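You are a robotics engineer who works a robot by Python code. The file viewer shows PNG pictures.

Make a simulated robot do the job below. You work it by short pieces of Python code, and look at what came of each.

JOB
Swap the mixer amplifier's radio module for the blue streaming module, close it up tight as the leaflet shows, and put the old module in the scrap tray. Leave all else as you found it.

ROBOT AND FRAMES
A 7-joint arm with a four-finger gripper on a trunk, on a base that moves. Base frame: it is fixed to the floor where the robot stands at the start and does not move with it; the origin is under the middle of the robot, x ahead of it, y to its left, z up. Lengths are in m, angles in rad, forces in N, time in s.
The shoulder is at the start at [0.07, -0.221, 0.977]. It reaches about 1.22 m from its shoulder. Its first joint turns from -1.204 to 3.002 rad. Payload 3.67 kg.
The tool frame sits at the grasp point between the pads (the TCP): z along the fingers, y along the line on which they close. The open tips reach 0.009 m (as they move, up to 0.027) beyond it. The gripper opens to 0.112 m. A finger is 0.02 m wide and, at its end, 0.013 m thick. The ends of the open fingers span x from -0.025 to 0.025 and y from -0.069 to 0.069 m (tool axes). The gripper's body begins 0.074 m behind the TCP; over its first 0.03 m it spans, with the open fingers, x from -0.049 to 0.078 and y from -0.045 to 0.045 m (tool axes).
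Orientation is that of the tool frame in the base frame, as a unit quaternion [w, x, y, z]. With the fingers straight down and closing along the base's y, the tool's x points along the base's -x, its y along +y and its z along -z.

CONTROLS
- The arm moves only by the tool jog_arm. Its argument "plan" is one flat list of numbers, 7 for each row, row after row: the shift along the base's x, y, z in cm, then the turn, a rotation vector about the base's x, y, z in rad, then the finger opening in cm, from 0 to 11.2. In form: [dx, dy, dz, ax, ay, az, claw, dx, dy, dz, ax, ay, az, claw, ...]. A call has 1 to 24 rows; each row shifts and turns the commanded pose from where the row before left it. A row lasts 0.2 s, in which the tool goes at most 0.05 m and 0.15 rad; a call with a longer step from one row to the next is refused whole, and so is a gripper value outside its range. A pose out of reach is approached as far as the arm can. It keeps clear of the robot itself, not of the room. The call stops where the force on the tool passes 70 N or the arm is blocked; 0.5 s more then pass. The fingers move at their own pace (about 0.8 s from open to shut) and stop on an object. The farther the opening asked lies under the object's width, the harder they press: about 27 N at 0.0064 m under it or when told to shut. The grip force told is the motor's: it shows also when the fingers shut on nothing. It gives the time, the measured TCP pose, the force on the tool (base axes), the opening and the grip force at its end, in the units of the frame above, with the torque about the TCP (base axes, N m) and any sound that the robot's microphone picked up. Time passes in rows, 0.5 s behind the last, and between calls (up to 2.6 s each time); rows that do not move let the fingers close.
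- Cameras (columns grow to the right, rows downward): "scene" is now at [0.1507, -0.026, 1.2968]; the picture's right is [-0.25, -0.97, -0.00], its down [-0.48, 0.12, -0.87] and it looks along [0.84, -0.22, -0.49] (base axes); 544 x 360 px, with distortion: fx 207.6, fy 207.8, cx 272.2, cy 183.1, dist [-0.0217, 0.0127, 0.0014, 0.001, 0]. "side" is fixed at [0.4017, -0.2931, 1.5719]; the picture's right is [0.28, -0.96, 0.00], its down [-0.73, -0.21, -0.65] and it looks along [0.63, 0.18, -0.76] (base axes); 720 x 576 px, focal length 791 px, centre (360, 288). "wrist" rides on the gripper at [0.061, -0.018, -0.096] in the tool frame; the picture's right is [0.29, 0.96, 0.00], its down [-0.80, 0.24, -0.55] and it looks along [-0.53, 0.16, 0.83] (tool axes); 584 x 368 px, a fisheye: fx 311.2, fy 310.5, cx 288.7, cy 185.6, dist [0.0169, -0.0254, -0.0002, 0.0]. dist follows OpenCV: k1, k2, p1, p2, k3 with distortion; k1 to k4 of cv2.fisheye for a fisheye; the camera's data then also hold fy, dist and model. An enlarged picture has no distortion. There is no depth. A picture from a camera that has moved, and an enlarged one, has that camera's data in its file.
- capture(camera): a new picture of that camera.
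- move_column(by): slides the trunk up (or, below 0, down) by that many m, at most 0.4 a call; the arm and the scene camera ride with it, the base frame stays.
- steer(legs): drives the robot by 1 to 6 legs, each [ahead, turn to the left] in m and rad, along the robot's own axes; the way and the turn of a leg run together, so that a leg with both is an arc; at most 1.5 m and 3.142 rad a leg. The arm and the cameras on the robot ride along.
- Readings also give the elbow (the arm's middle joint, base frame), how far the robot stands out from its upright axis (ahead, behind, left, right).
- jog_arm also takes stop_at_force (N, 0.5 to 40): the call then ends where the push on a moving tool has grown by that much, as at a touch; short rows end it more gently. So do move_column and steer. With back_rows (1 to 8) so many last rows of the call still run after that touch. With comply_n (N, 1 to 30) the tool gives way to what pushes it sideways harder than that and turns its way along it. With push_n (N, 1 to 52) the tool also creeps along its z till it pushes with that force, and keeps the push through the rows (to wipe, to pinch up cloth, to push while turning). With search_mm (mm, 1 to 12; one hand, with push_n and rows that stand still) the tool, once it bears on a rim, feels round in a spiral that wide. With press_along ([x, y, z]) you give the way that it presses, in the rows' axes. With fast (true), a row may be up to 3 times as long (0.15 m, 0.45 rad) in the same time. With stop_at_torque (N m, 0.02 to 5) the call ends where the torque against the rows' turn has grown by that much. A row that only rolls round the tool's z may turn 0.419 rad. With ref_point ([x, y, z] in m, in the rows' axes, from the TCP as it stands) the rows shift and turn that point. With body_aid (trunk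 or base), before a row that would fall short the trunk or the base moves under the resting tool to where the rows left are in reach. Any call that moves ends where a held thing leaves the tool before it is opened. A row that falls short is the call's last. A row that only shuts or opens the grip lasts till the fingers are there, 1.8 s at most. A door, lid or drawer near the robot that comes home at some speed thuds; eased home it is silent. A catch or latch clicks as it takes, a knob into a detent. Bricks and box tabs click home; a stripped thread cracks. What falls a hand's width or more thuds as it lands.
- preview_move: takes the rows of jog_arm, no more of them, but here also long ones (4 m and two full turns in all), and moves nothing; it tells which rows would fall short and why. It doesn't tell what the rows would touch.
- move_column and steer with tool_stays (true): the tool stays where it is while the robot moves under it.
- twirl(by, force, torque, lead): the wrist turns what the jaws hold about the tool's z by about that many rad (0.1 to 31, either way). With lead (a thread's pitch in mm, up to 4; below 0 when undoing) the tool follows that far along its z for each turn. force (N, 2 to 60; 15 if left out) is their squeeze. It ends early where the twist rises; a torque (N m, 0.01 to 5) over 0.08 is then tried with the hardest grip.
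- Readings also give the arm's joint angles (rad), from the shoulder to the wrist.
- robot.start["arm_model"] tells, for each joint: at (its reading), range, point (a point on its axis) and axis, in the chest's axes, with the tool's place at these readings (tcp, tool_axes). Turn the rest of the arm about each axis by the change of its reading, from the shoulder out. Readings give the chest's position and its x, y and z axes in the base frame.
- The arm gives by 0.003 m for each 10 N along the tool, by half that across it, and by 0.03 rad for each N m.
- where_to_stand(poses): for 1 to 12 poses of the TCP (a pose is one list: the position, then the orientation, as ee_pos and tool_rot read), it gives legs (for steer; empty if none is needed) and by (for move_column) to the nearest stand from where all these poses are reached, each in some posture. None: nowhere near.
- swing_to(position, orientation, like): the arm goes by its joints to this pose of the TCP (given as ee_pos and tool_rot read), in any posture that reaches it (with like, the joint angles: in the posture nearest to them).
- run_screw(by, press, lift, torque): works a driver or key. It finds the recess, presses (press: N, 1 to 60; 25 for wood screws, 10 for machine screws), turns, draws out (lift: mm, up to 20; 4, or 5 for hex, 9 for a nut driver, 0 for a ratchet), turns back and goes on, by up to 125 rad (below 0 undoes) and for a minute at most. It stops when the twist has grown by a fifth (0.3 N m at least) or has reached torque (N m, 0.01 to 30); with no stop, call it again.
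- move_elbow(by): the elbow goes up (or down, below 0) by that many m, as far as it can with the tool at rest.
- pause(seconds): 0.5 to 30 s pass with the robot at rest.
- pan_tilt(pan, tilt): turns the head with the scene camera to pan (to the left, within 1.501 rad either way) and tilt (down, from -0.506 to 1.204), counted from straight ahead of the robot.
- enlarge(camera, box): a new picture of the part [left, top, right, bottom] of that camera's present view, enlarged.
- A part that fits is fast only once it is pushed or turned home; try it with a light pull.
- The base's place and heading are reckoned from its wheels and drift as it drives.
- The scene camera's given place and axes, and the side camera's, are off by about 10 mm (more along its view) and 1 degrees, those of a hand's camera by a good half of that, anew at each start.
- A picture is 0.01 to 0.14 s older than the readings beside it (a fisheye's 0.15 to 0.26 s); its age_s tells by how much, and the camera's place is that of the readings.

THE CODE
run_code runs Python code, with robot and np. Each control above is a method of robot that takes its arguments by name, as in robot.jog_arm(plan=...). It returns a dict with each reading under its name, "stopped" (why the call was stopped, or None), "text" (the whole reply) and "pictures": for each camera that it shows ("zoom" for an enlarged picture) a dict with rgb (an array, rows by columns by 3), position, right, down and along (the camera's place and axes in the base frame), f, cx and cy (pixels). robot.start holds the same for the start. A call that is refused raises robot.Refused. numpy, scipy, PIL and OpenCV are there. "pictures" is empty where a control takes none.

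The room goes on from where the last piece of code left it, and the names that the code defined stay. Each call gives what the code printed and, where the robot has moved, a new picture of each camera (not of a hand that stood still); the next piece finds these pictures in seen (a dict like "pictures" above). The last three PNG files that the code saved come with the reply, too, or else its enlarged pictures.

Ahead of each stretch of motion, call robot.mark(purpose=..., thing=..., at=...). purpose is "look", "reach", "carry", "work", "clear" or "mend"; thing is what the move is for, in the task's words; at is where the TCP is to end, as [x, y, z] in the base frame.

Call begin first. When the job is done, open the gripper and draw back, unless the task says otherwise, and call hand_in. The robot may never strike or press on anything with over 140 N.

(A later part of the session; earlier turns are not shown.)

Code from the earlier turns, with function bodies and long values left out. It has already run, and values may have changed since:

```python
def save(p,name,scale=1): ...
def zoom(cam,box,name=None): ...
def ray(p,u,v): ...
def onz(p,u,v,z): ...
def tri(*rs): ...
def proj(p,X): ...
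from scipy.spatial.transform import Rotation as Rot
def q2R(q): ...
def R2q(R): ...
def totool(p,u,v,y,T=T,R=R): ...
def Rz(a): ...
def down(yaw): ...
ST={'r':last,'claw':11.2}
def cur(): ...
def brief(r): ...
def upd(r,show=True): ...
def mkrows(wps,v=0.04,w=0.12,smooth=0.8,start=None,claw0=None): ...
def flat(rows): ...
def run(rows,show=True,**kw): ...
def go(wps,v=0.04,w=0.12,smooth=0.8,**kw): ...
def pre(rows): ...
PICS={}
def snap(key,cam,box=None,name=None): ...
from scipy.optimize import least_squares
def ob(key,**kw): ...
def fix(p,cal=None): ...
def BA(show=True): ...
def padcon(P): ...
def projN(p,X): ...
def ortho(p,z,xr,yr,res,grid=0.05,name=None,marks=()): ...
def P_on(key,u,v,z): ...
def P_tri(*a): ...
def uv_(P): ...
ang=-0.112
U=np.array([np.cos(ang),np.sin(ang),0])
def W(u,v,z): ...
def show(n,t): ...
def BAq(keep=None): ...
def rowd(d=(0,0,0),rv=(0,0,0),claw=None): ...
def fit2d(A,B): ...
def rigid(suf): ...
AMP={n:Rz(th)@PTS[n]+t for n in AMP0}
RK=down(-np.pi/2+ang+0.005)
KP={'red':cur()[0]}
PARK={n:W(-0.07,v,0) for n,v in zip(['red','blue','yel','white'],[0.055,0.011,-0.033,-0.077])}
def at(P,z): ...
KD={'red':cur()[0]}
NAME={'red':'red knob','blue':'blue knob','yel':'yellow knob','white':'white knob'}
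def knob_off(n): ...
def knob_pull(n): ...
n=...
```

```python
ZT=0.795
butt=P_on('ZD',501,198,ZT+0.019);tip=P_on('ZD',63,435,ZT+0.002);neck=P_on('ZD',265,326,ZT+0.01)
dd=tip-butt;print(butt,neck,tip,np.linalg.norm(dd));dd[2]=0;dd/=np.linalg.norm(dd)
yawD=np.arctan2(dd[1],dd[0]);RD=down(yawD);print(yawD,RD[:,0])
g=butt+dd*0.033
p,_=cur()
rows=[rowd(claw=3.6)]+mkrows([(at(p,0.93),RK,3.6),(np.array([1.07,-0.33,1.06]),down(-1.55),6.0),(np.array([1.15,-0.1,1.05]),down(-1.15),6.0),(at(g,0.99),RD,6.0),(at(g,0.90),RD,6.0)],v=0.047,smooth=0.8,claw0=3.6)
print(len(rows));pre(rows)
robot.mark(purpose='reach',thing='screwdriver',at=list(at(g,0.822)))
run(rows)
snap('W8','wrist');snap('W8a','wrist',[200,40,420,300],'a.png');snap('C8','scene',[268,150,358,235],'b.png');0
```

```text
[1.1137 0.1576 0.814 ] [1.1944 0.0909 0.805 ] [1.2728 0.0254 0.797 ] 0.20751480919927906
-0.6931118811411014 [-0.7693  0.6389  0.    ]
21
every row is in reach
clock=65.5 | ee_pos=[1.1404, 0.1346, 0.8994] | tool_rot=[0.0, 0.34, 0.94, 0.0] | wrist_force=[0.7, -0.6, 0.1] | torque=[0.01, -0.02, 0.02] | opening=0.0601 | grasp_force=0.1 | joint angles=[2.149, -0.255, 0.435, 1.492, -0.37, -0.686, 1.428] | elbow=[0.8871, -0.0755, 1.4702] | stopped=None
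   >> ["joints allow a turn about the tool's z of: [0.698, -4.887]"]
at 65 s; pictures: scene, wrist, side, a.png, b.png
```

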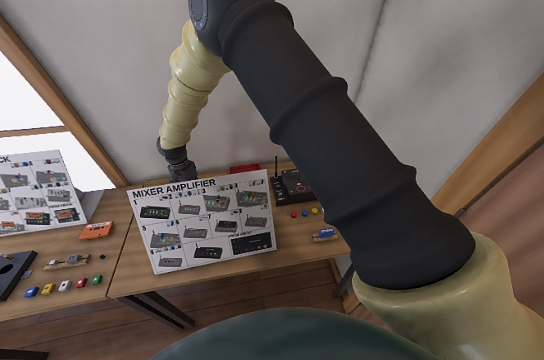

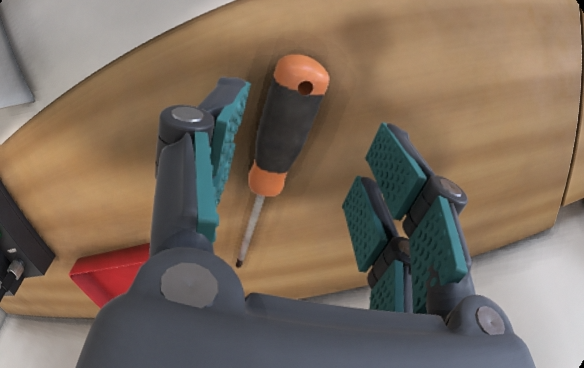

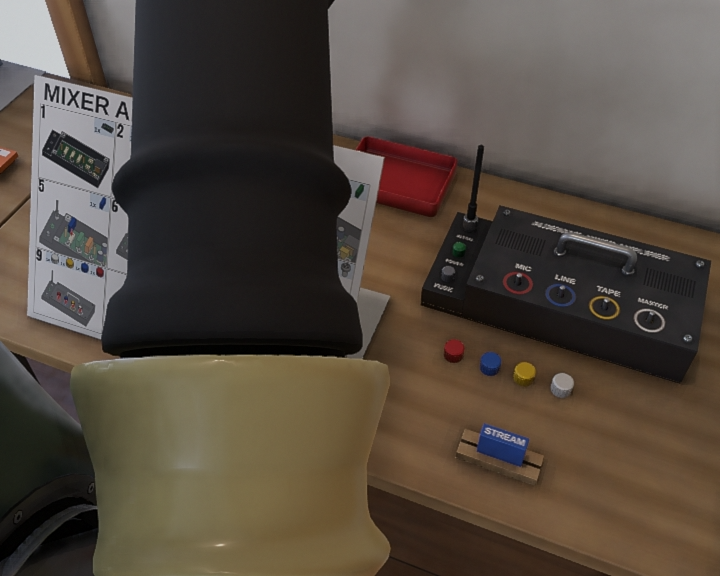

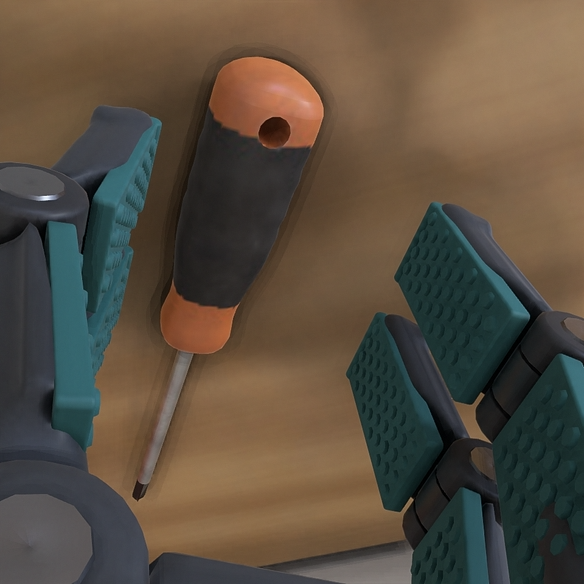

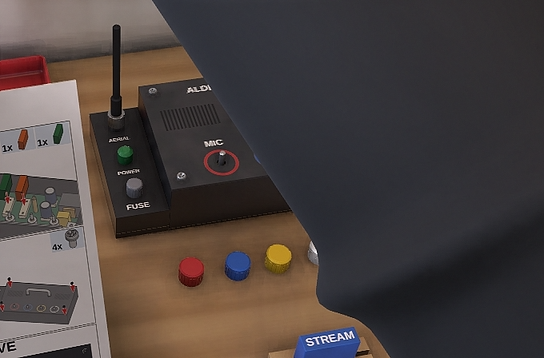

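```python
print('hole',P_tri(('ZD',478,237),('W8a',274,131)));print('tip',P_tri(('ZD',63,435),('W8a',137,499)))
print('shaft root',P_tri(('ZD',265,327),('W8a',185,350)))
# silhouette fit of a body of revolution
L1=[(440,181),(400,203),(360,226),(330,250),(304,268),(280,280),(262,292),(259,305)]
L2=[(486,259),(450,279),(410,297),(370,313),(336,325),(312,340),(292,349),(278,343)]
M1=[(209,108),(196,155),(184,200),(176,245),(173,283),(165,305),(161,325),(216,80)]
M2=[(324,115),(310,150),(296,190),(277,235),(256,275),(238,305),(230,335),(318,93)]
SH=[('ZD',(150,383)),('ZD',(156,394)),('ZD',(240,332)),('ZD',(247,344)),('W8a',(176,356)),('W8a',(193,356)),('W8a',(140,478)),('W8a',(151,481))]
def axdist(key,uv,a,d):
    o,e=ray(fix(PICS[key]),*uv);n=np.cross(d,e);n/=np.linalg.norm(n)
    s=np.linalg.lstsq(np.array([d,-e]).T,o-a,rcond=None)[0][0]
    return s,(o-a)@n
def rr(x):
    a=np.array([1.1137,x[0],x[1]]);b=np.array([1.2728,x[2],x[3]]);d=(b-a)/np.linalg.norm(b-a);o=[]
    for k,l1,l2 in [('ZD',L1[:4],L2[:4]),('W8a',M1[:4],M2[:4])]:
        A=np.array([axdist(k,u,a,d) for u in l1]);B=np.array([axdist(k,u,a,d) for u in l2])
        o+=list(A[1:3,1]+np.interp(A[1:3,0],B[:,0],B[:,1]))
    S=[axdist(k,u,a,d)[1] for k,u in SH];o+=[S[0]+S[1],S[2]+S[3],S[4]+S[5],S[6]+S[7]]
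    o+=[(x[3]-0.797)*0.5]
    return np.array(o)*1000
s=least_squares(rr,[0.1576,0.814,0.0254,0.797]);x=s.x;print(x,s.fun)
a=np.array([1.1137,x[0],x[1]]);b=np.array([1.2728,x[2],x[3]]);d=(b-a)/np.linalg.norm(b-a)
for k,l in [('ZD',L1),('ZD',L2),('W8a',M1),('W8a',M2)]: print(k,np.round(np.array([axdist(k,u,a,d) for u in l]).T*1000,1))
print([np.round(np.array(axdist(k,u,a,d))*1000,1) for k,u in SH+[('ZD',(501,198)),('ZD',(63,435)),('W8a',(137,499))]])
DA,DDIR=a,d
```

```text
hole (array([1.1231, 0.1464, 0.8395]), [0.0008149915012428685, 0.0008149915012425495])
tip (array([1.2664, 0.0241, 0.8066]), [0.0006591686311933694, 0.0006591686311934312])
shaft root (array([1.1882, 0.0875, 0.821 ]), [0.0005456571582070678, 0.0005456571582073095])
[0.152  0.8248 0.0207 0.8023] [-0.2122 -0.9494  0.7445  0.1967  2.4929  0.5806 -1.3671 -1.2409  2.635 ]
ZD [[ 13.4  30.3  47.8  62.4  74.9  85.7  94.5  98.1]
 [-17.4 -17.3 -16.9 -14.3 -13.  -13.3 -12.5  -8.5]]
ZD [[11.1 26.4 43.  59.7 73.9 85.3 94.3 98.3]
 [16.8 17.3 16.4 14.8 12.9 13.8 13.3  8.6]]
W8a [[ 15.   29.5  44.8  61.5  76.7  86.9  96.3   7.1]
 [-15.1 -15.3 -15.4 -14.3 -12.  -12.7 -12.2 -15.1]]
W8a [[ 6.4 16.9 29.8 46.1 63.  77.2 90.9  1.7]
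 [15.8 15.7 16.  15.5 13.8 11.6 12.6 12.2]]
[array([155.3,  -1.4]), array([155.2,   3.9]), array([110.3,  -2.5]), array([110.1,   3.1]), array([109.4,  -3.7]), array([106.8,   2.4]), array([188.4,  -3.2]), array([188.2,   2. ]), array([-3.6, -0.9]), array([202. ,   0.8]), array([204.8,  -1.7])]
at 65 s; pictures: none, as the robot has not moved
```

```python
def midline(key,l1,l2,z): 
    return [(P_on(key,*a,z)+P_on(key,*b,z))/2 for a,b in zip(l1,l2)]
for z in (0.813,0.819):
    a=np.array([1.1137,0.155,z+0.002]);b=np.array([1.27,0.0207,z-0.010])
    def rr(x):
        a_=a+[0,x[0],0];b_=b+[0,x[1],0];d=(b_-a_)/np.linalg.norm(b_-a_)
        A=np.array([axdist('W8a',u,a_,d) for u in M1[:5]]);B=np.array([axdist('W8a',u,a_,d) for u in M2[:6]])
        S=[axdist(k,u,a_,d)[1] for k,u in SH[4:]]
        return np.array(list(A[:4,1]+np.interp(A[:4,0],B[:,0],B[:,1]))+[S[0]+S[1],S[2]+S[3]])*1000
    s=least_squares(rr,[0,0]);a+=[0,s.x[0],0];b+=[0,s.x[1],0];d=(b-a)/np.linalg.norm(b-a)
    print(z,a,d,np.arctan2(d[1],d[0]),s.fun,np.round(np.array([axdist('W8a',u,a,d) for u in M1+[(260,57),(137,499)]]).T*1000,1))
    if z==0.813: DA,DDIR=a,d
for a,b in [((266,141),(289,69)),((243,209),(201,36)),((536,233),(283,355)),((515,303),(206,331))]: show('mod',P_tri(('S2m',*a),('W3m',*b)))
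```

```text
0.813 [1.1137 0.1539 0.815 ] [ 0.7622 -0.6447 -0.0585] -0.702029646040653 [ 0.1112  0.4303  0.0442 -0.2856 -0.7295  0.4295] [[ 18.8  33.7  49.3  66.2  81.4  91.6 100.9  10.6   1.  204.5]
 [-16.1 -16.2 -16.1 -14.8 -12.2 -12.8 -12.3 -16.3  -6.2  -0.7]]
0.819 [1.1137 0.153  0.821 ] [ 0.7622 -0.6447 -0.0585] -0.7020296460458961 [ 0.1075  0.4161  0.0428 -0.2762 -0.7054  0.4153] [[ 16.6  31.   46.2  62.5  77.2  87.   96.    8.7  -0.5 196.3]
 [-15.6 -15.7 -15.6 -14.3 -11.8 -12.4 -11.9 -15.7  -6.   -0.7]]
mod [ 0.8553 -0.296   0.8444] [-0.1792 -0.0096  0.8444] [0.0003 0.0003]
mod [ 0.8401 -0.2944  0.8449] [-0.1945 -0.0097  0.8449] [0.0002 0.0002]
mod [ 0.8498 -0.3451  0.8446] [-0.1792 -0.059   0.8446] [0.0003 0.0003]
mod [ 0.8348 -0.3437  0.8447] [-0.1943 -0.0592  0.8447] [0.0004 0.0004]
at 65 s; pictures: none, as the robot has not moved
```

```python
yawD=-0.702;RD=down(yawD);dd=np.array([np.cos(yawD),np.sin(yawD),0])
g=at(np.array([1.1137,0.1538,0])+dd*0.034,0.830)
robot.mark(purpose='reach',thing='screwdriver',at=list(g))
go([(at(g,0.845),RD,5.4)],v=0.025)
snap('W9a','wrist',[200,40,420,300],'a.png');0
```

```text
clock=67.4 | ee_pos=[1.1398, 0.1332, 0.8466] | tool_rot=[0.0, 0.34, 0.94, 0.0] | wrist_force=[0.1, 0.4, 0.5] | torque=[-0.04, 0.01, 0.01] | opening=0.0542 | grasp_force=0.0 | joint angles=[2.072, -0.276, 0.403, 1.47, -0.389, -0.632, 1.44] | elbow=[0.8992, -0.0671, 1.4349] | stopped=None
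   >> ["joints allow a turn about the tool's z of: [0.698, -4.887]"]
at 67 s; pictures: scene, wrist, side, a.png
```

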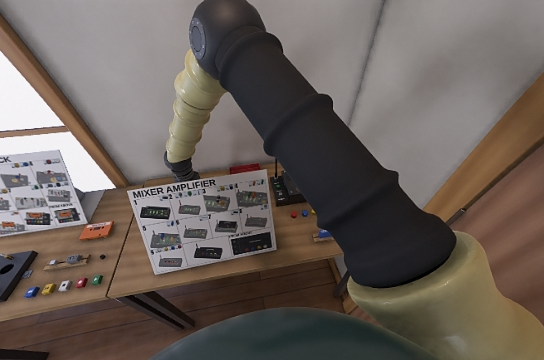

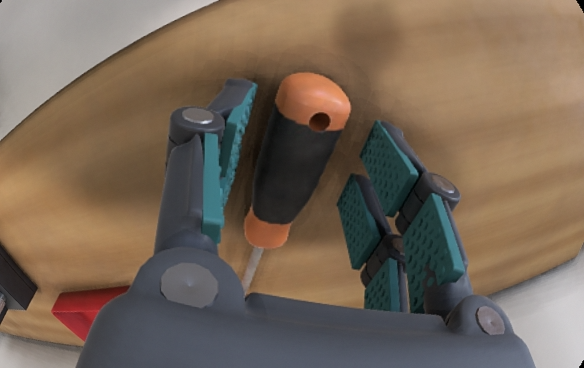

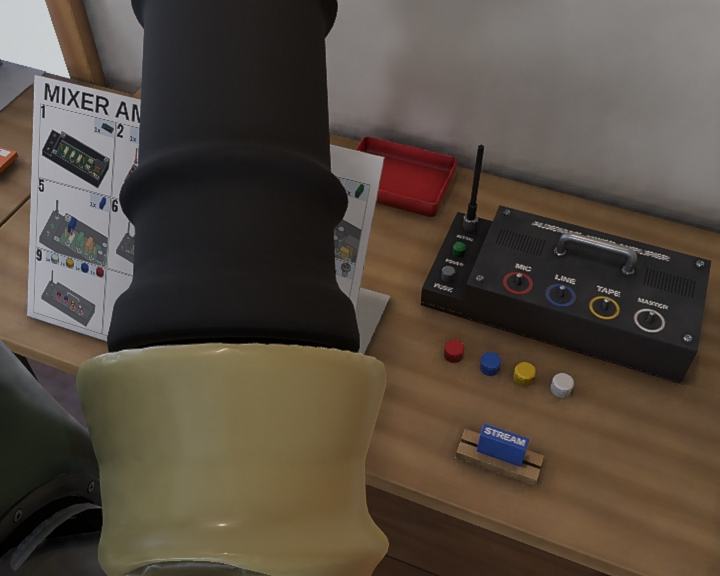

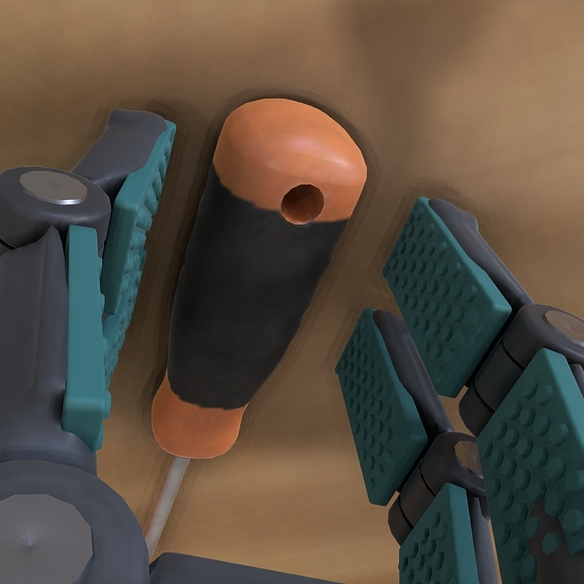

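```python
print('hole',P_tri(('W9a',302,204),('W8a',274,131)),P_tri(('W9a',302,204),('W8a',274,131),('ZD',478,237)))
N1=[(213,165),(198,215),(183,270),(170,325),(167,375),(152,415),(222,130)]
N2=[(367,170),(349,219),(325,275),(297,330),(270,372),(248,405),(238,440),(358,143)]
for zz in (0.811,0.815,0.819,0.823):
    a=DA.copy();a[2]=zz
    print(zz)
    for k,l in [('W8a',M1),('W8a',M2),('W9a',N1),('W9a',N2)]: print(k,np.round(np.array([axdist(k,u,a,DDIR) for u in l]).T*1000,1).tolist())
    print([np.round(np.array(axdist(k,u,a,DDIR))*1000,1) for k,u in SH[4:]+[('W9a',(173,459)),('W9a',(191,459)),('W9a',(143,530)),('W9a',(162,530))]])
```

```text
hole (array([1.128 , 0.1461, 0.825 ]), [0.0007170286246894138, 0.0007170286246893938]) (array([1.1235, 0.147 , 0.8373]), [0.0008173621739662819, 0.0013182046036213178, 0.000534598668726052])
0.811
W8a [[19.8, 35.0, 51.0, 68.2, 83.8, 94.2, 103.7, 11.4], [-16.0, -16.1, -16.0, -14.6, -12.1, -12.7, -12.1, -16.2]]
W8a [[10.4, 21.6, 35.0, 52.1, 69.4, 84.0, 97.9, 5.3], [17.1, 17.0, 17.4, 16.9, 15.1, 12.9, 14.0, 13.2]]
W9a [[18.5, 31.6, 47.6, 65.8, 83.7, 101.1, 10.2], [-15.3, -15.4, -15.2, -14.4, -11.1, -11.9, -15.5]]
W9a [[7.1, 19.0, 34.5, 52.5, 69.0, 83.5, 98.0, 2.7], [17.4, 18.3, 18.6, 18.0, 16.0, 14.1, 15.5, 13.3]]
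[array([116.6,  -3.1]), array([114. ,   3.3]), array([193.9,  -2. ]), array([193.7,   3.3]), array([117.8,  -1.2]), array([114.8,   4.2]), array([159.1,  -2.8]), array([155.3,   3.6])]
0.815
W8a [[18.8, 33.7, 49.3, 66.2, 81.4, 91.6, 100.9, 10.6], [-16.1, -16.2, -16.1, -14.8, -12.2, -12.8, -12.3, -16.3]]
W8a [[9.6, 20.5, 33.7, 50.4, 67.4, 81.6, 95.3, 4.6], [16.3, 16.2, 16.6, 16.1, 14.4, 12.1, 13.2, 12.5]]
W9a [[17.1, 29.8, 45.4, 63.0, 80.4, 97.3, 9.0], [-15.5, -15.6, -15.4, -14.6, -11.5, -12.2, -15.7]]
W9a [[6.1, 17.7, 32.7, 50.2, 66.2, 80.3, 94.4, 1.8], [16.2, 17.1, 17.4, 16.8, 14.9, 13.0, 14.4, 12.2]]
[array([113.6,  -3.5]), array([111. ,   2.7]), array([189.2,  -2.4]), array([189. ,   2.8]), array([113.6,  -1.9]), array([110.7,   3.4]), array([153.6,  -3.4]), array([149.9,   2.8])]
0.819
W8a [[17.7, 32.3, 47.6, 64.1, 79.1, 89.0, 98.1, 9.7], [-16.2, -16.3, -16.2, -14.9, -12.4, -13.0, -12.4, -16.4]]
W8a [[8.8, 19.5, 32.4, 48.7, 65.4, 79.3, 92.6, 3.9], [15.5, 15.4, 15.8, 15.3, 13.6, 11.4, 12.5, 11.8]]
W9a [[15.7, 28.0, 43.1, 60.2, 77.1, 93.4, 7.9], [-15.7, -15.8, -15.6, -14.9, -11.8, -12.6, -16.0]]
W9a [[5.2, 16.3, 31.0, 47.9, 63.4, 77.2, 90.8, 1.0], [15.1, 15.9, 16.2, 15.6, 13.7, 11.9, 13.3, 11.2]]
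[array([110.5,  -3.9]), array([108. ,   2.2]), array([184.5,  -2.8]), array([184.3,   2.3]), array([109.3,  -2.5]), array([106.5,   2.6]), array([148.1,  -4. ]), array([144.6,   2.1])]
0.823
W8a [[16.7, 31.0, 45.9, 62.1, 76.7, 86.3, 95.3, 8.9], [-16.3, -16.4, -16.3, -15.0, -12.6, -13.2, -12.6, -16.5]]
W8a [[8.0, 18.4, 31.1, 47.1, 63.3, 76.9, 90.0, 3.2], [14.7, 14.6, 15.0, 14.5, 12.8, 10.7, 11.8, 11.1]]
W9a [[14.3, 26.3, 40.9, 57.4, 73.8, 89.6, 6.8], [-16.0, -16.1, -15.9, -15.1, -12.2, -12.9, -16.2]]
W9a [[4.2, 15.0, 29.2, 45.6, 60.7, 74.0, 87.2, 0.1], [13.9, 14.7, 15.0, 14.4, 12.6, 10.8, 12.1, 10.1]]
[array([107.4,  -4.2]), array([105. ,   1.7]), array([179.8,  -3.2]), array([179.6,   1.8]), array([105.1,  -3.2]), array([102.4,   1.8]), array([142.7,  -4.6]), array([139.3,   1.3])]
at 67 s; pictures: none, as the robot has not moved
```

```python
d=g-cur()[0]+np.array([0.64,0.76,0])*0.0005
robot.mark(purpose='reach',thing='screwdriver',at=list(g))
r=run([rowd(d*0.4),rowd(d*0.4),rowd(d*0.2)],stop_at_force=5)
r=run([rowd(claw=0)])
GD1=cur()
snap('W10a','wrist',[200,40,420,300],'a.png');0
```

```text
clock=68.6 | ee_pos=[1.1377, 0.1326, 0.829] | tool_rot=[0.0, 0.34, 0.94, 0.0] | wrist_force=[0.1, 0.4, -0.1] | torque=[0.01, -0.01, 0.0] | opening=0.0542 | grasp_force=0.1 | joint angles=[2.047, -0.283, 0.389, 1.461, -0.389, -0.614, 1.438] | elbow=[0.9039, -0.0637, 1.4234] | stopped=None
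   >> ["joints allow a turn about the tool's z of: [0.873, -4.887]"]
clock=69.5 | ee_pos=[1.1391, 0.1312, 0.8295] | tool_rot=[0.001, 0.344, 0.939, 0.0] | wrist_force=[-0.7, 0.7, 0.7] | torque=[-0.04, -0.03, -0.02] | opening=0.0333 | grasp_force=26.8 | joint angles=[2.049, -0.284, 0.386, 1.461, -0.386, -0.614, 1.445] | elbow=[0.9043, -0.0647, 1.4233] | stopped=None
   >> ['mean force: [0.01, -0.14, 0.49]', "joints allow a turn about the tool's z of: [0.873, -4.887]"]
at 70 s; pictures: scene, wrist, side, a.png
```

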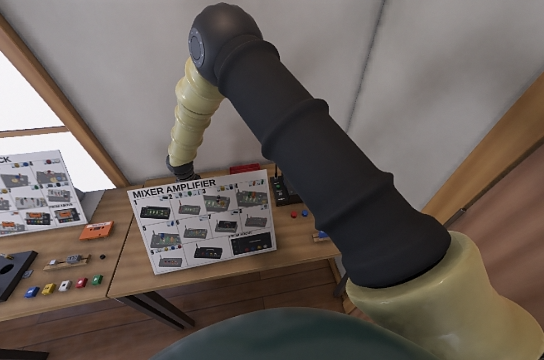

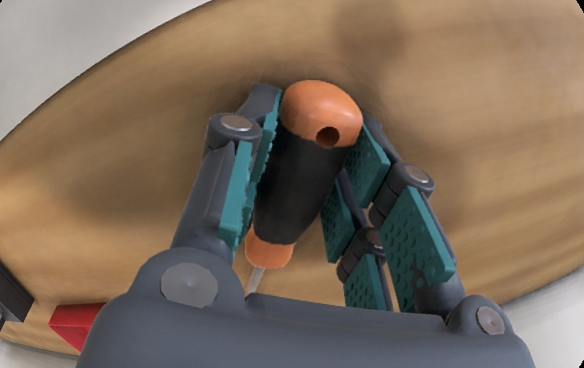

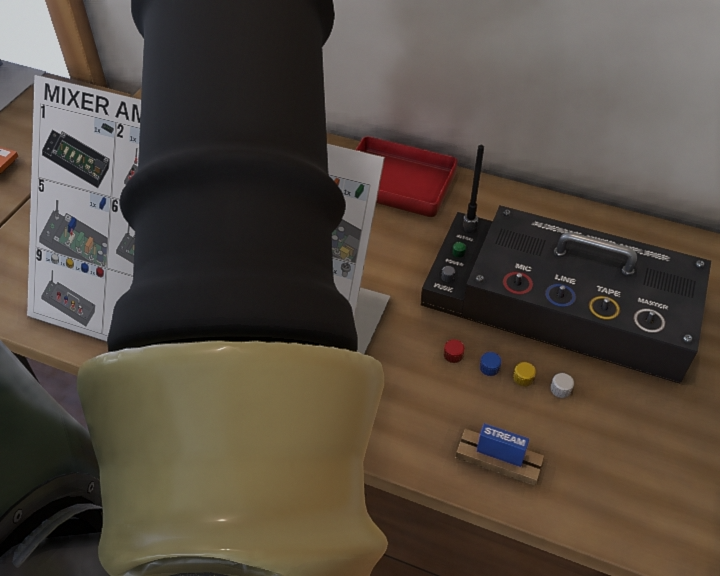

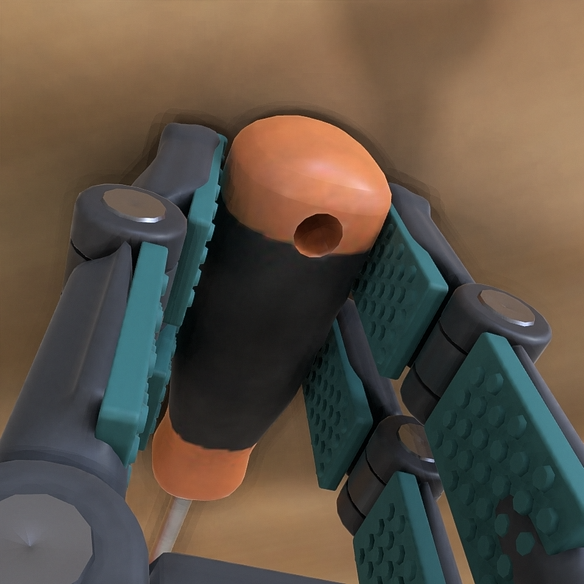

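```python
yawL=ang+0.005-0.07;RL=down(yawL)
p,_=cur();tgt=W(-0.0205,0.0345,0.925)
rows=mkrows([(at(p,0.92),RD,0),(p*[1,1,0]+[0,-0.03,1.04],down(-0.62),0),(W(0.0,0.10,1.04),down(-0.25),0),(at(tgt,1.0),RL,0),(tgt,RL,0)],v=0.042,smooth=0.7)
print(len(rows));pre(rows)
robot.mark(purpose='carry',thing='screwdriver',at=list(at(tgt,0.897)))
run(rows)
snap('W11a','wrist',[180,40,420,300],'a.png');snap('C11','scene',[268,140,348,220],'b.png');snap('S11','side',[400,150,620,330],'c.png');0
```

```text
18
every row is in reach
clock=73.7 | ee_pos=[1.0184, -0.2689, 0.9232] | tool_rot=[0.001, 0.086, 0.996, 0.0] | wrist_force=[0.3, -0.3, -0.3] | torque=[-0.03, 0.07, 0.04] | opening=0.0333 | grasp_force=26.8 | joint angles=[2.393, 0.344, 0.143, 2.068, -0.853, -0.471, 0.833] | elbow=[0.81, -0.3943, 1.5609] | stopped=None
   >> ["joints allow a turn about the tool's z of: [3.665, -4.189]"]
at 74 s; pictures: scene, wrist, side, a.png, b.png, c.png
```

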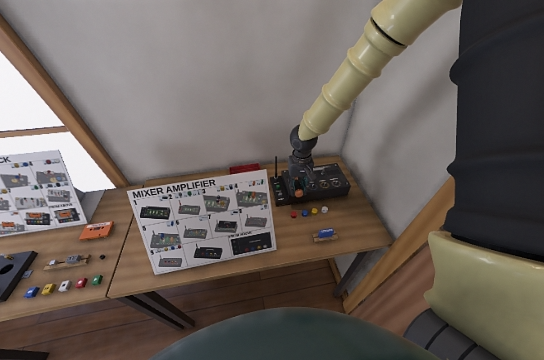

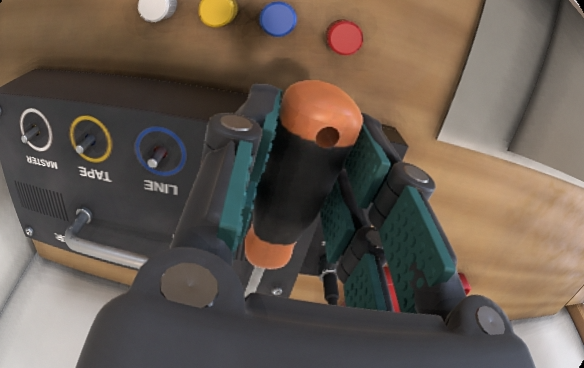

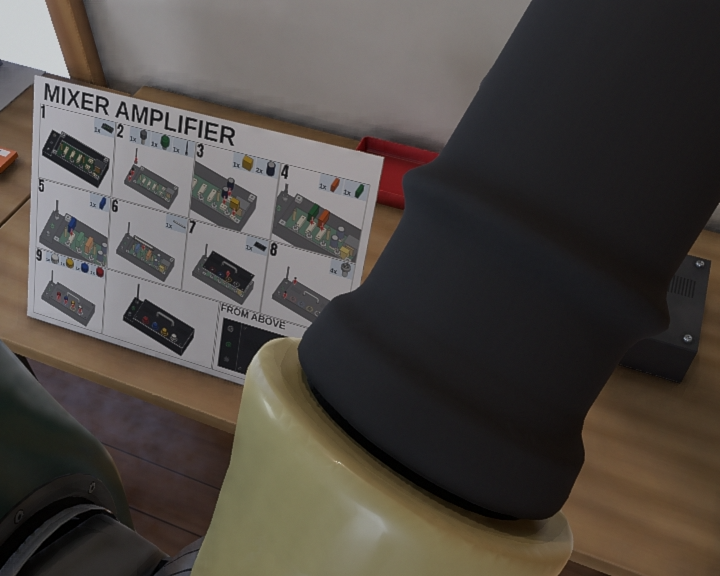

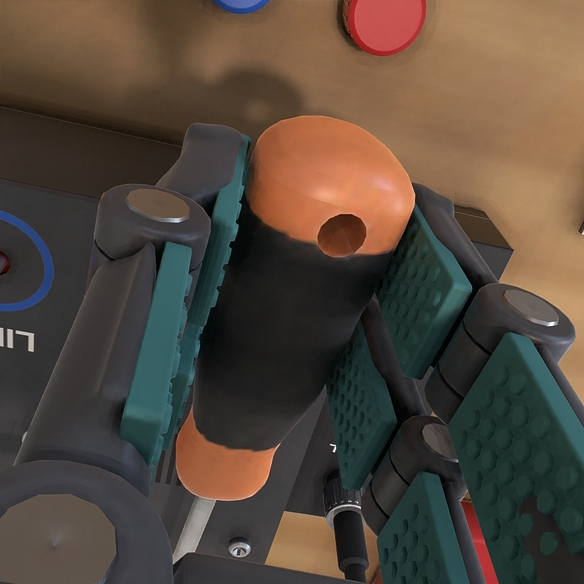

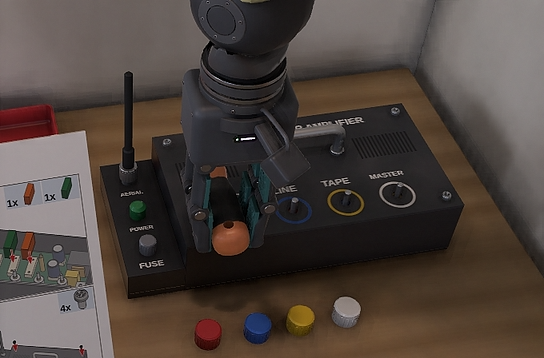

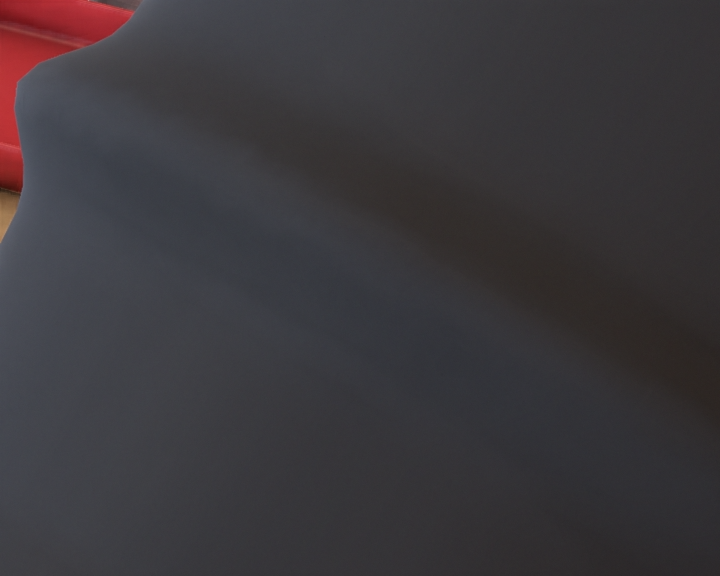

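```python
T,R=cur()
h,e=P_tri(('W11a',342,235),('C11',228,226));print('hole',R.T@(h-T),e)
print('sBL pred',projN(PICS['W11a'],AMP['sBL']),uv_(P_on('W11a',240,548,0.8655)),uv_(AMP['sBL']))
print('C11 sFR pred',projN(PICS['C11'],AMP['sFR']),projN(PICS['C11'],AMP['sBL']),projN(PICS['C11'],AMP['sBR']))
print('front edge',uv_(P_on('W11a',0,180,0.8617)),uv_(P_on('W11a',95,200,0.8617)),uv_(AMP['lFL']),uv_(AMP['lFR']))
for zt in (0.012,0.016,0.020):
    a=T+R@np.array([0.031,0,zt]);d=R@np.array([-0.998,0,0.06])
    print(zt,[np.round(np.array(axdist('W11a',u,a,d))*1000,1).tolist() for u in [(249,185),(414,205),(193,410),(328,378),(176,460),(270,475),(194,500),(214,502),(170,560),(200,552),(330,116),(395,160)]])
    print('   ',[np.round(np.array(axdist('C11',u,a,d))*1000,1).tolist() for u in [(212,238),(249,236),(231,256)]])
```

```text
hole [0.0231 0.0038 0.0014] [0.0009662544191441841, 0.0009662544191439218]
sBL pred [233.9126 550.8384] [0.1247 0.0557 0.8655] [0.127  0.0537 0.8655]
C11 sFR pred [446.2466 194.8237] [167.3721 141.4957] [395.6019 110.4706]
front edge [-0.011  -0.0394  0.8617] [-0.0111 -0.0138  0.8617] [-0.0117  0.0651  0.8618] [-0.0085 -0.206   0.8617]
0.012 [[9.1, -13.1], [0.9, 17.2], [71.3, -10.3], [45.3, 16.8], [91.2, -10.6], [82.6, 14.3], [105.6, -2.3], [103.3, 3.2], [137.8, -3.0], [127.9, 4.9], [-7.9, -2.9], [-5.0, 10.7]]
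    [[8.1, 16.4], [-1.3, -14.4], [-17.3, 5.0]]
0.016 [[10.6, -12.8], [2.1, 18.6], [75.0, -9.9], [47.9, 18.2], [95.6, -10.2], [86.6, 15.6], [110.5, -1.6], [108.0, 4.1], [143.8, -2.3], [133.4, 5.8], [-7.0, -2.2], [-4.0, 11.9]]
    [[11.5, 15.4], [2.0, -15.5], [-14.1, 4.0]]
0.02 [[12.1, -12.4], [3.2, 20.0], [78.7, -9.4], [50.6, 19.6], [100.0, -9.8], [90.5, 16.9], [115.4, -0.9], [112.7, 5.0], [149.8, -1.6], [139.0, 6.8], [-6.2, -1.5], [-3.1, 13.1]]
    [[14.8, 14.5], [5.2, -16.6], [-10.9, 2.9]]
at 74 s; pictures: none, as the robot has not moved
```

```python
tgt=W(-0.019,0.0325,0.903);d=tgt-cur()[0]
run([rowd(d*0.5),rowd(d*0.5)]+[rowd([0,0,-0.003])]*5,stop_at_force=3)
print(uv_(cur()[0]))
# preview of the regrip
az=yawL;sl=0.075
zax=np.array([np.cos(az)*np.cos(sl),np.sin(az)*np.cos(sl),-np.sin(sl)]);xax=np.array([-np.sin(az),np.cos(az),0]);RH=np.array([xax,np.cross(zax,xax),zax]).T
p,_=cur();GH=W(-0.041,0.034,0.882)
rows=mkrows([(p+[0,0,0.045],RL,5.0),(GH-zax*0.07+[0,0,0.06],Rot.from_matrix(RL).as_matrix()@Rot.from_rotvec(0.7*Rot.from_matrix(RL.T@RH).as_rotvec()).as_matrix(),5.6),(GH-zax*0.06,RH,5.6)],w=0.14)
print(len(rows));pre(rows)
```

```text
clock=75.8 | ee_pos=[1.0179, -0.2715, 0.8984] | tool_rot=[0.002, 0.086, 0.996, -0.001] | wrist_force=[0.4, 1.1, -1.2] | torque=[-0.02, 0.02, 0.04] | opening=0.0333 | grasp_force=27.4 | joint angles=[2.347, 0.326, 0.127, 2.054, -0.862, -0.426, 0.836] | elbow=[0.8263, -0.3847, 1.547] | stopped=stopped in row 6: the force on the tool changed by as much as was asked; the commanded pose now lies on the row's line, as far along as the tool got
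   >> ["joints allow a turn about the tool's z of: [3.665, -4.189]", "stopped in row 6: the force on the tool changed by as much as was asked; the commanded pose now lies on the row's line, as far along as the tool got"]
[-0.0204  0.0329  0.8984]
17
would fall short: row 10, 11, 12, 13 (row 10: joint 4 at its end (1 is at the shoulder); short by 0.008 m and 0.105 rad; another posture of the arm reaches the last pose; with body_aid the robot looks for a place from which the rows are in reach)
at 76 s; pictures: scene, wrist, side
```

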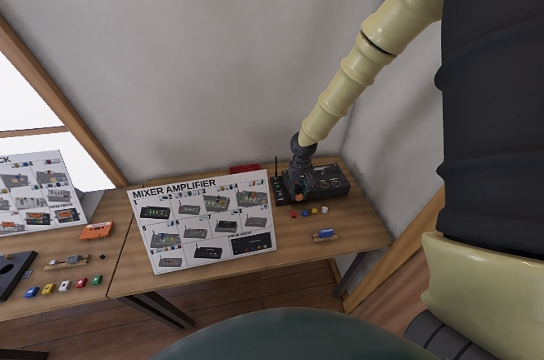

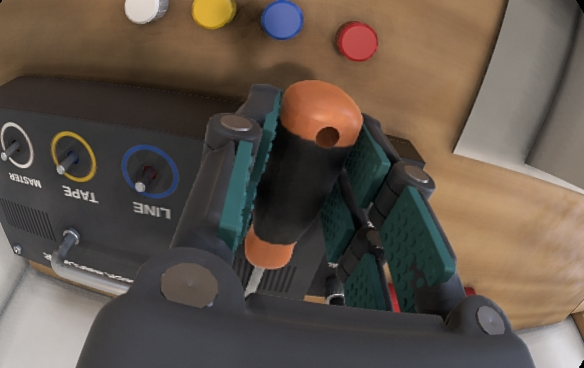

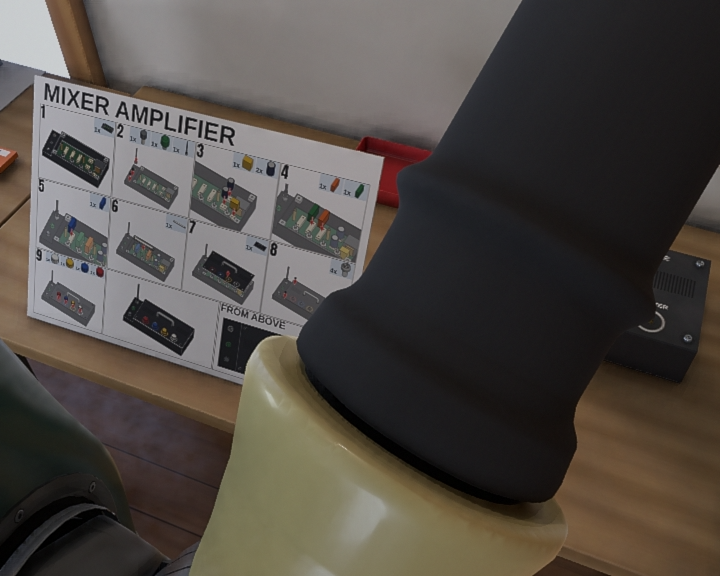

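```python
AM=robot.start['arm_model'];q0=np.array(AM['at']);QR=np.array(AM['range']);JP=np.array(AM['point']);JA=np.array(AM['axis']);JA/=np.linalg.norm(JA,axis=1)[:,None]
TC0=np.array(AM['tcp']);TR0=np.array(AM['tool_axes']).T
def fk(q,chest):
    Rc=np.eye(3);tc=np.array(chest,float);pts=[];axs=[]
    for i in range(7):
        pts.append(Rc@JP[i]+tc);axs.append(Rc@JA[i])
        Ri=Rot.from_rotvec(JA[i]*(q[i]-q0[i])).as_matrix()
        tc=tc+Rc@(JP[i]-Ri@JP[i]);Rc=Rc@Ri
    return Rc@TC0+tc,Rc@TR0,np.array(pts),np.array(axs)
r=ST['r'];qc=np.array(r['joint angles']);ch=np.array(r['chest position'])
T_,R_,pts,_=fk(qc,ch);print(T_,r['ee_pos'],pts,r['elbow'])
def ik(T,R,q,chest,elb=None,it=60):
    q=q.copy()
    for _ in range(it):
        t,r_,pts,ax=fk(q,chest)
        e=np.concatenate([T-t,Rot.from_matrix(R@r_.T).as_rotvec()*0.3])
        J=np.vstack([np.cross(ax,t-pts).T,ax.T*0.3])
        if elb is not None:
            Je=np.cross(ax,pts[3]-pts).T;Je[:,3:]=0
            J=np.vstack([J,Je[1]*0.3]);e=np.append(e,(elb-pts[3][1])*0.3)
        dq=J.T@np.linalg.solve(J@J.T+1e-5*np.eye(len(e)),e)
        q+=dq*min(1,0.2/np.abs(dq).max()) if np.abs(dq).max()>0 else 0
        if np.abs(e).max()<1e-5: break
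    return q,np.abs(e).max()
def trace(rows,chest,q=None,start=None,every=2):
    T,R=start or cur();q=np.array(ST['r']['joint angles']) if q is None else q
    for i,rw in enumerate(rows):
        T=T+np.array(rw[:3])/100;R=Rot.from_rotvec(rw[3:6]).as_matrix()@R
        q,e=ik(T,R,q,chest);p=fk(q,chest)[2]
        lim=[j+1 for j in range(7) if not QR[j,0]<q[j]<QR[j,1]]
        if i%every==0 or i==len(rows)-1: print(i+1,np.round(q,2),'elb',np.round(p[3],2),'wr',np.round(p[5],2),lim)
    return q
for dz in (0,0.16,-0.25,-0.4):
    print('dz',dz);c=ch+[0,0,dz];q,_=ik(*cur(),qc,c);trace(rows,c,q,every=3)
```

```text
[ 1.0195 -0.2693  0.8978] [1.0179, -0.2715, 0.8984] [[ 0.4498 -0.1356  1.2257]
 [ 0.4498 -0.2209  1.2257]
 [ 0.5552 -0.2709  1.3293]
 [ 0.8277 -0.383   1.5462]
 [ 0.9122 -0.3522  1.4163]
 [ 1.0189 -0.269   1.1193]
 [ 1.0191 -0.2691  1.0643]] [0.8263, -0.3847, 1.547]
dz 0
1 [ 2.38  0.34  0.13  2.07 -0.85 -0.45  0.83] elb [ 0.82 -0.39  1.56] wr [ 1.02 -0.27  1.14] []
4 [ 2.5   0.29 -0.    2.23 -0.86 -0.08  1.03] elb [ 0.78 -0.37  1.6 ] wr [ 0.95 -0.3   1.16] []
7 [ 2.47  0.12 -0.17  2.41 -0.65  0.55  1.1 ] elb [ 0.8  -0.29  1.61] wr [ 0.86 -0.31  1.13] []
10 [ 2.36  0.17 -0.16  2.55 -0.41  1.08  1.05] elb [ 0.84 -0.32  1.56] wr [ 0.78 -0.3   1.08] [4]
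13 [ 2.12  0.31 -0.02  2.58 -0.26  1.61  1.05] elb [ 0.89 -0.38  1.45] wr [ 0.73 -0.27  1.02] [4]
16 [ 1.82  0.42  0.19  2.45 -0.2   2.03  1.13] elb [ 0.92 -0.43  1.31] wr [ 0.72 -0.23  0.92] [6]
17 [ 1.77  0.43  0.23  2.42 -0.19  2.09  1.15] elb [ 0.92 -0.43  1.29] wr [ 0.72 -0.22  0.9 ] [6]
dz 0.16
1 [ 2.08  0.21  0.06  1.95 -0.93 -0.2   0.93] elb [ 0.91 -0.33  1.6 ] wr [ 1.02 -0.27  1.14] []
4 [ 2.15  0.08 -0.11  2.12 -0.82  0.28  1.08] elb [ 0.9  -0.27  1.64] wr [ 0.95 -0.3   1.16] []
7 [ 2.07  0.05 -0.18  2.27 -0.54  0.81  1.04] elb [ 0.92 -0.25  1.6 ] wr [ 0.86 -0.31  1.13] []
10 [ 1.94  0.18 -0.1   2.36 -0.37  1.3   1.01] elb [ 0.94 -0.32  1.54] wr [ 0.78 -0.3   1.08] []
13 [ 1.73  0.32  0.05  2.33 -0.31  1.73  1.04] elb [ 0.94 -0.38  1.43] wr [ 0.73 -0.27  1.02] []
16 [ 1.49  0.4   0.25  2.15 -0.27  2.04  1.15] elb [ 0.93 -0.41  1.31] wr [ 0.72 -0.23  0.92] [6]
17 [ 1.45  0.41  0.29  2.12 -0.27  2.08  1.17] elb [ 0.92 -0.42  1.29] wr [ 0.72 -0.22  0.9 ] [6]
dz -0.25
1 [ 2.77  0.47  0.24  2.03 -0.67 -0.93  0.68] elb [ 0.65 -0.45  1.4 ] wr [ 1.02 -0.27  1.14] []
4 [ 2.93  0.51  0.16  2.16 -0.67 -0.69  0.87] elb [ 0.58 -0.47  1.41] wr [ 0.95 -0.3   1.16] []
7 [ 3.07  0.43 -0.01  2.37 -0.71 -0.21  1.15] elb [ 0.52 -0.44  1.45] wr [ 0.86 -0.31  1.13] [1]
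10 [ 3.09  0.18 -0.17  2.57 -0.57  0.38  1.3 ] elb [ 0.51 -0.32  1.48] wr [ 0.78 -0.3   1.08] [1, 4]
13 [ 2.94  0.08 -0.16  2.72 -0.24  0.98  1.34] elb [ 0.59 -0.27  1.48] wr [ 0.73 -0.27  1.02] [4]
16 [2.59 0.12 0.02 2.74 0.1  1.62 1.44] elb [ 0.75 -0.28  1.4 ] wr [ 0.72 -0.23  0.92] [4]
17 [2.53 0.13 0.06 2.73 0.16 1.71 1.46] elb [ 0.78 -0.29  1.38] wr [ 0.72 -0.22  0.9 ] [4]
dz -0.4
1 [ 2.91  0.48  0.31  1.88 -0.56 -1.22  0.61] elb [ 0.59 -0.45  1.27] wr [ 1.02 -0.27  1.14] []
4 [ 3.07  0.53  0.25  2.   -0.54 -1.    0.8 ] elb [ 0.52 -0.48  1.28] wr [ 0.95 -0.3   1.16] [1]
7 [ 3.26  0.52  0.11  2.21 -0.58 -0.61  1.08] elb [ 0.43 -0.48  1.28] wr [ 0.86 -0.31  1.13] [1]
10 [ 3.39  0.34 -0.05  2.42 -0.57 -0.12  1.35] elb [ 0.36 -0.39  1.31] wr [ 0.78 -0.3   1.08] [1]
13 [ 3.36  0.04 -0.14  2.6  -0.36  0.45  1.52] elb [ 0.37 -0.25  1.34] wr [ 0.73 -0.27  1.02] [1, 4]
16 [ 3.12 -0.13 -0.07  2.72  0.06  1.04  1.64] elb [ 0.5  -0.15  1.34] wr [ 0.72 -0.23  0.92] [1, 4]
17 [ 3.07 -0.15 -0.05  2.72  0.14  1.13  1.67] elb [ 0.52 -0.14  1.34] wr [ 0.72 -0.22  0.9 ] [1, 4]
at 76 s; pictures: none, as the robot has not moved
```

```python
def sim(wps,q,chest,every=4,**kw):
    T,R=fk(q,chest)[:2];rows=mkrows(wps,start=(T,R),claw0=0,**kw);return trace(rows,chest,q,(T,R),every)
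qa=np.array([2.049,-0.284,0.386,1.461,-0.386,-0.614,1.445]);pa=np.array([1.1391,0.1312,0.8295])
print('replay of last carry; real end: [2.393, 0.344, 0.143, 2.068, -0.853, -0.471, 0.833]')
sim([(at(pa,0.92),RD,0),(pa*[1,1,0]+[0,-0.03,1.04],down(-0.62),0),(W(0.0,0.10,1.04),down(-0.25),0),(at(tgt,1.0),RL,0),(at(tgt,0.925),RL,0)],qa,ch,every=6)
for dx in (-0.10,-0.15):
    print('dx',dx);c=ch+[dx,0,0];q,_=ik(*cur(),qc,c);trace(rows,c,q,every=4)
for dz in (0,0.16):
  for ey in (-0.05,-0.15,-0.25,-0.35,-0.45):
    c=ch+[0,0,dz];q,e=ik(GH,RH,np.array([1.9,0.2,0,2.3,-0.2,1.9,1.2]),c,elb=ey,it=200);print(dz,ey,np.round(q,2),round(e,4))
```

```text
replay of last carry; real end: [2.393, 0.344, 0.143, 2.068, -0.853, -0.471, 0.833]
1 [ 2.08 -0.27  0.4   1.47 -0.38 -0.63  1.44] elb [ 0.9  -0.07  1.44] wr [1.14 0.13 1.07] []
7 [ 2.36 -0.08  0.49  1.64 -0.4  -0.8   1.28] elb [ 0.84 -0.16  1.57] wr [1.13 0.07 1.26] []
13 [ 2.49  0.24  0.33  1.96 -0.63 -0.7   0.95] elb [ 0.78 -0.33  1.61] wr [ 1.06 -0.15  1.26] []
19 [ 2.4   0.35  0.14  2.06 -0.85 -0.48  0.82] elb [ 0.81 -0.4   1.56] wr [ 1.02 -0.27  1.15] []
dx -0.1
1 [ 2.27  0.38  0.24  1.81 -0.79 -0.63  0.73] elb [ 0.75 -0.41  1.51] wr [ 1.02 -0.27  1.14] []
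5 [ 2.42  0.34  0.06  2.06 -0.82 -0.08  1.05] elb [ 0.7  -0.39  1.57] wr [ 0.92 -0.3   1.15] []
9 [ 2.39  0.15 -0.12  2.3  -0.49  0.71  1.14] elb [ 0.73 -0.3   1.58] wr [ 0.8 -0.3  1.1] []
13 [ 2.19  0.24 -0.01  2.4  -0.2   1.38  1.14] elb [ 0.78 -0.35  1.49] wr [ 0.73 -0.27  1.02] []
17 [ 1.88  0.34  0.21  2.26 -0.06  1.86  1.25] elb [ 0.83 -0.39  1.34] wr [ 0.72 -0.22  0.9 ] []
dx -0.15
1 [ 2.2   0.39  0.3   1.68 -0.77 -0.7   0.67] elb [ 0.71 -0.41  1.48] wr [ 1.02 -0.27  1.14] []
5 [ 2.37  0.38  0.13  1.94 -0.8  -0.18  1.  ] elb [ 0.66 -0.41  1.55] wr [ 0.92 -0.3   1.15] []
9 [ 2.37  0.16 -0.09  2.19 -0.5   0.62  1.16] elb [ 0.68 -0.31  1.57] wr [ 0.8 -0.3  1.1] []
13 [ 2.19  0.22  0.    2.3  -0.18  1.28  1.17] elb [ 0.73 -0.33  1.49] wr [ 0.73 -0.27  1.02] []
17 [ 1.91  0.3   0.2   2.17 -0.02  1.76  1.28] elb [ 0.78 -0.37  1.36] wr [ 0.72 -0.22  0.9 ] []
0 -0.05 [ 1.83 -0.35 -0.22  2.33  0.43  1.82  2.05] 0.0
0 -0.15 [ 1.87 -0.14 -0.1   2.33  0.29  1.9   1.83] 0.0
0 -0.25 [1.87 0.06 0.01 2.33 0.14 1.95 1.6 ] 0.0
0 -0.35 [ 1.86  0.26  0.12  2.33 -0.03  1.96  1.37] 0.0
0 -0.45 [ 1.82  0.47  0.25  2.33 -0.2   1.93  1.12] 0.0
0.16 -0.05 [ 1.5  -0.35 -0.28  2.04  0.52  1.83  2.06] 0.0
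0.16 -0.15 [ 1.55 -0.15 -0.12  2.04  0.33  1.92  1.84] 0.0
0.16 -0.25 [1.56 0.06 0.02 2.04 0.13 1.97 1.61] 0.0
0.16 -0.35 [ 1.53  0.26  0.17  2.04 -0.09  1.98  1.37] 0.0
0.16 -0.45 [ 1.47  0.48  0.35  2.04 -0.31  1.93  1.11] 0.0
at 76 s; pictures: none, as the robot has not moved
```

```python
p,_=cur()
robot.mark(purpose='clear',thing='screwdriver: let go to grip it from behind',at=list(p+[0,0,0.055]))
run([rowd(claw=4.6),rowd([0,0,0.008]),rowd([0,0,0.02]),rowd([0,0,0.02]),rowd([0,0,0.007])])
snap('W12a','wrist',[180,40,420,300],'a.png');snap('C12','scene',[268,140,348,220],'b.png');0
```

```text
clock=77.4 | ee_pos=[1.0187, -0.27, 0.9554] | tool_rot=[0.0, 0.086, 0.996, 0.001] | wrist_force=[-0.3, 0.1, -0.8] | torque=[0.0, 0.02, -0.01] | opening=0.0333 | grasp_force=26.3 | joint angles=[2.449, 0.361, 0.148, 2.073, -0.81, -0.524, 0.787] | elbow=[0.7901, -0.3979, 1.5784] | stopped=None
   >> ["joints allow a turn about the tool's z of: [3.665, -4.189]"]
at 77 s; pictures: scene, wrist, side, a.png, b.png
```

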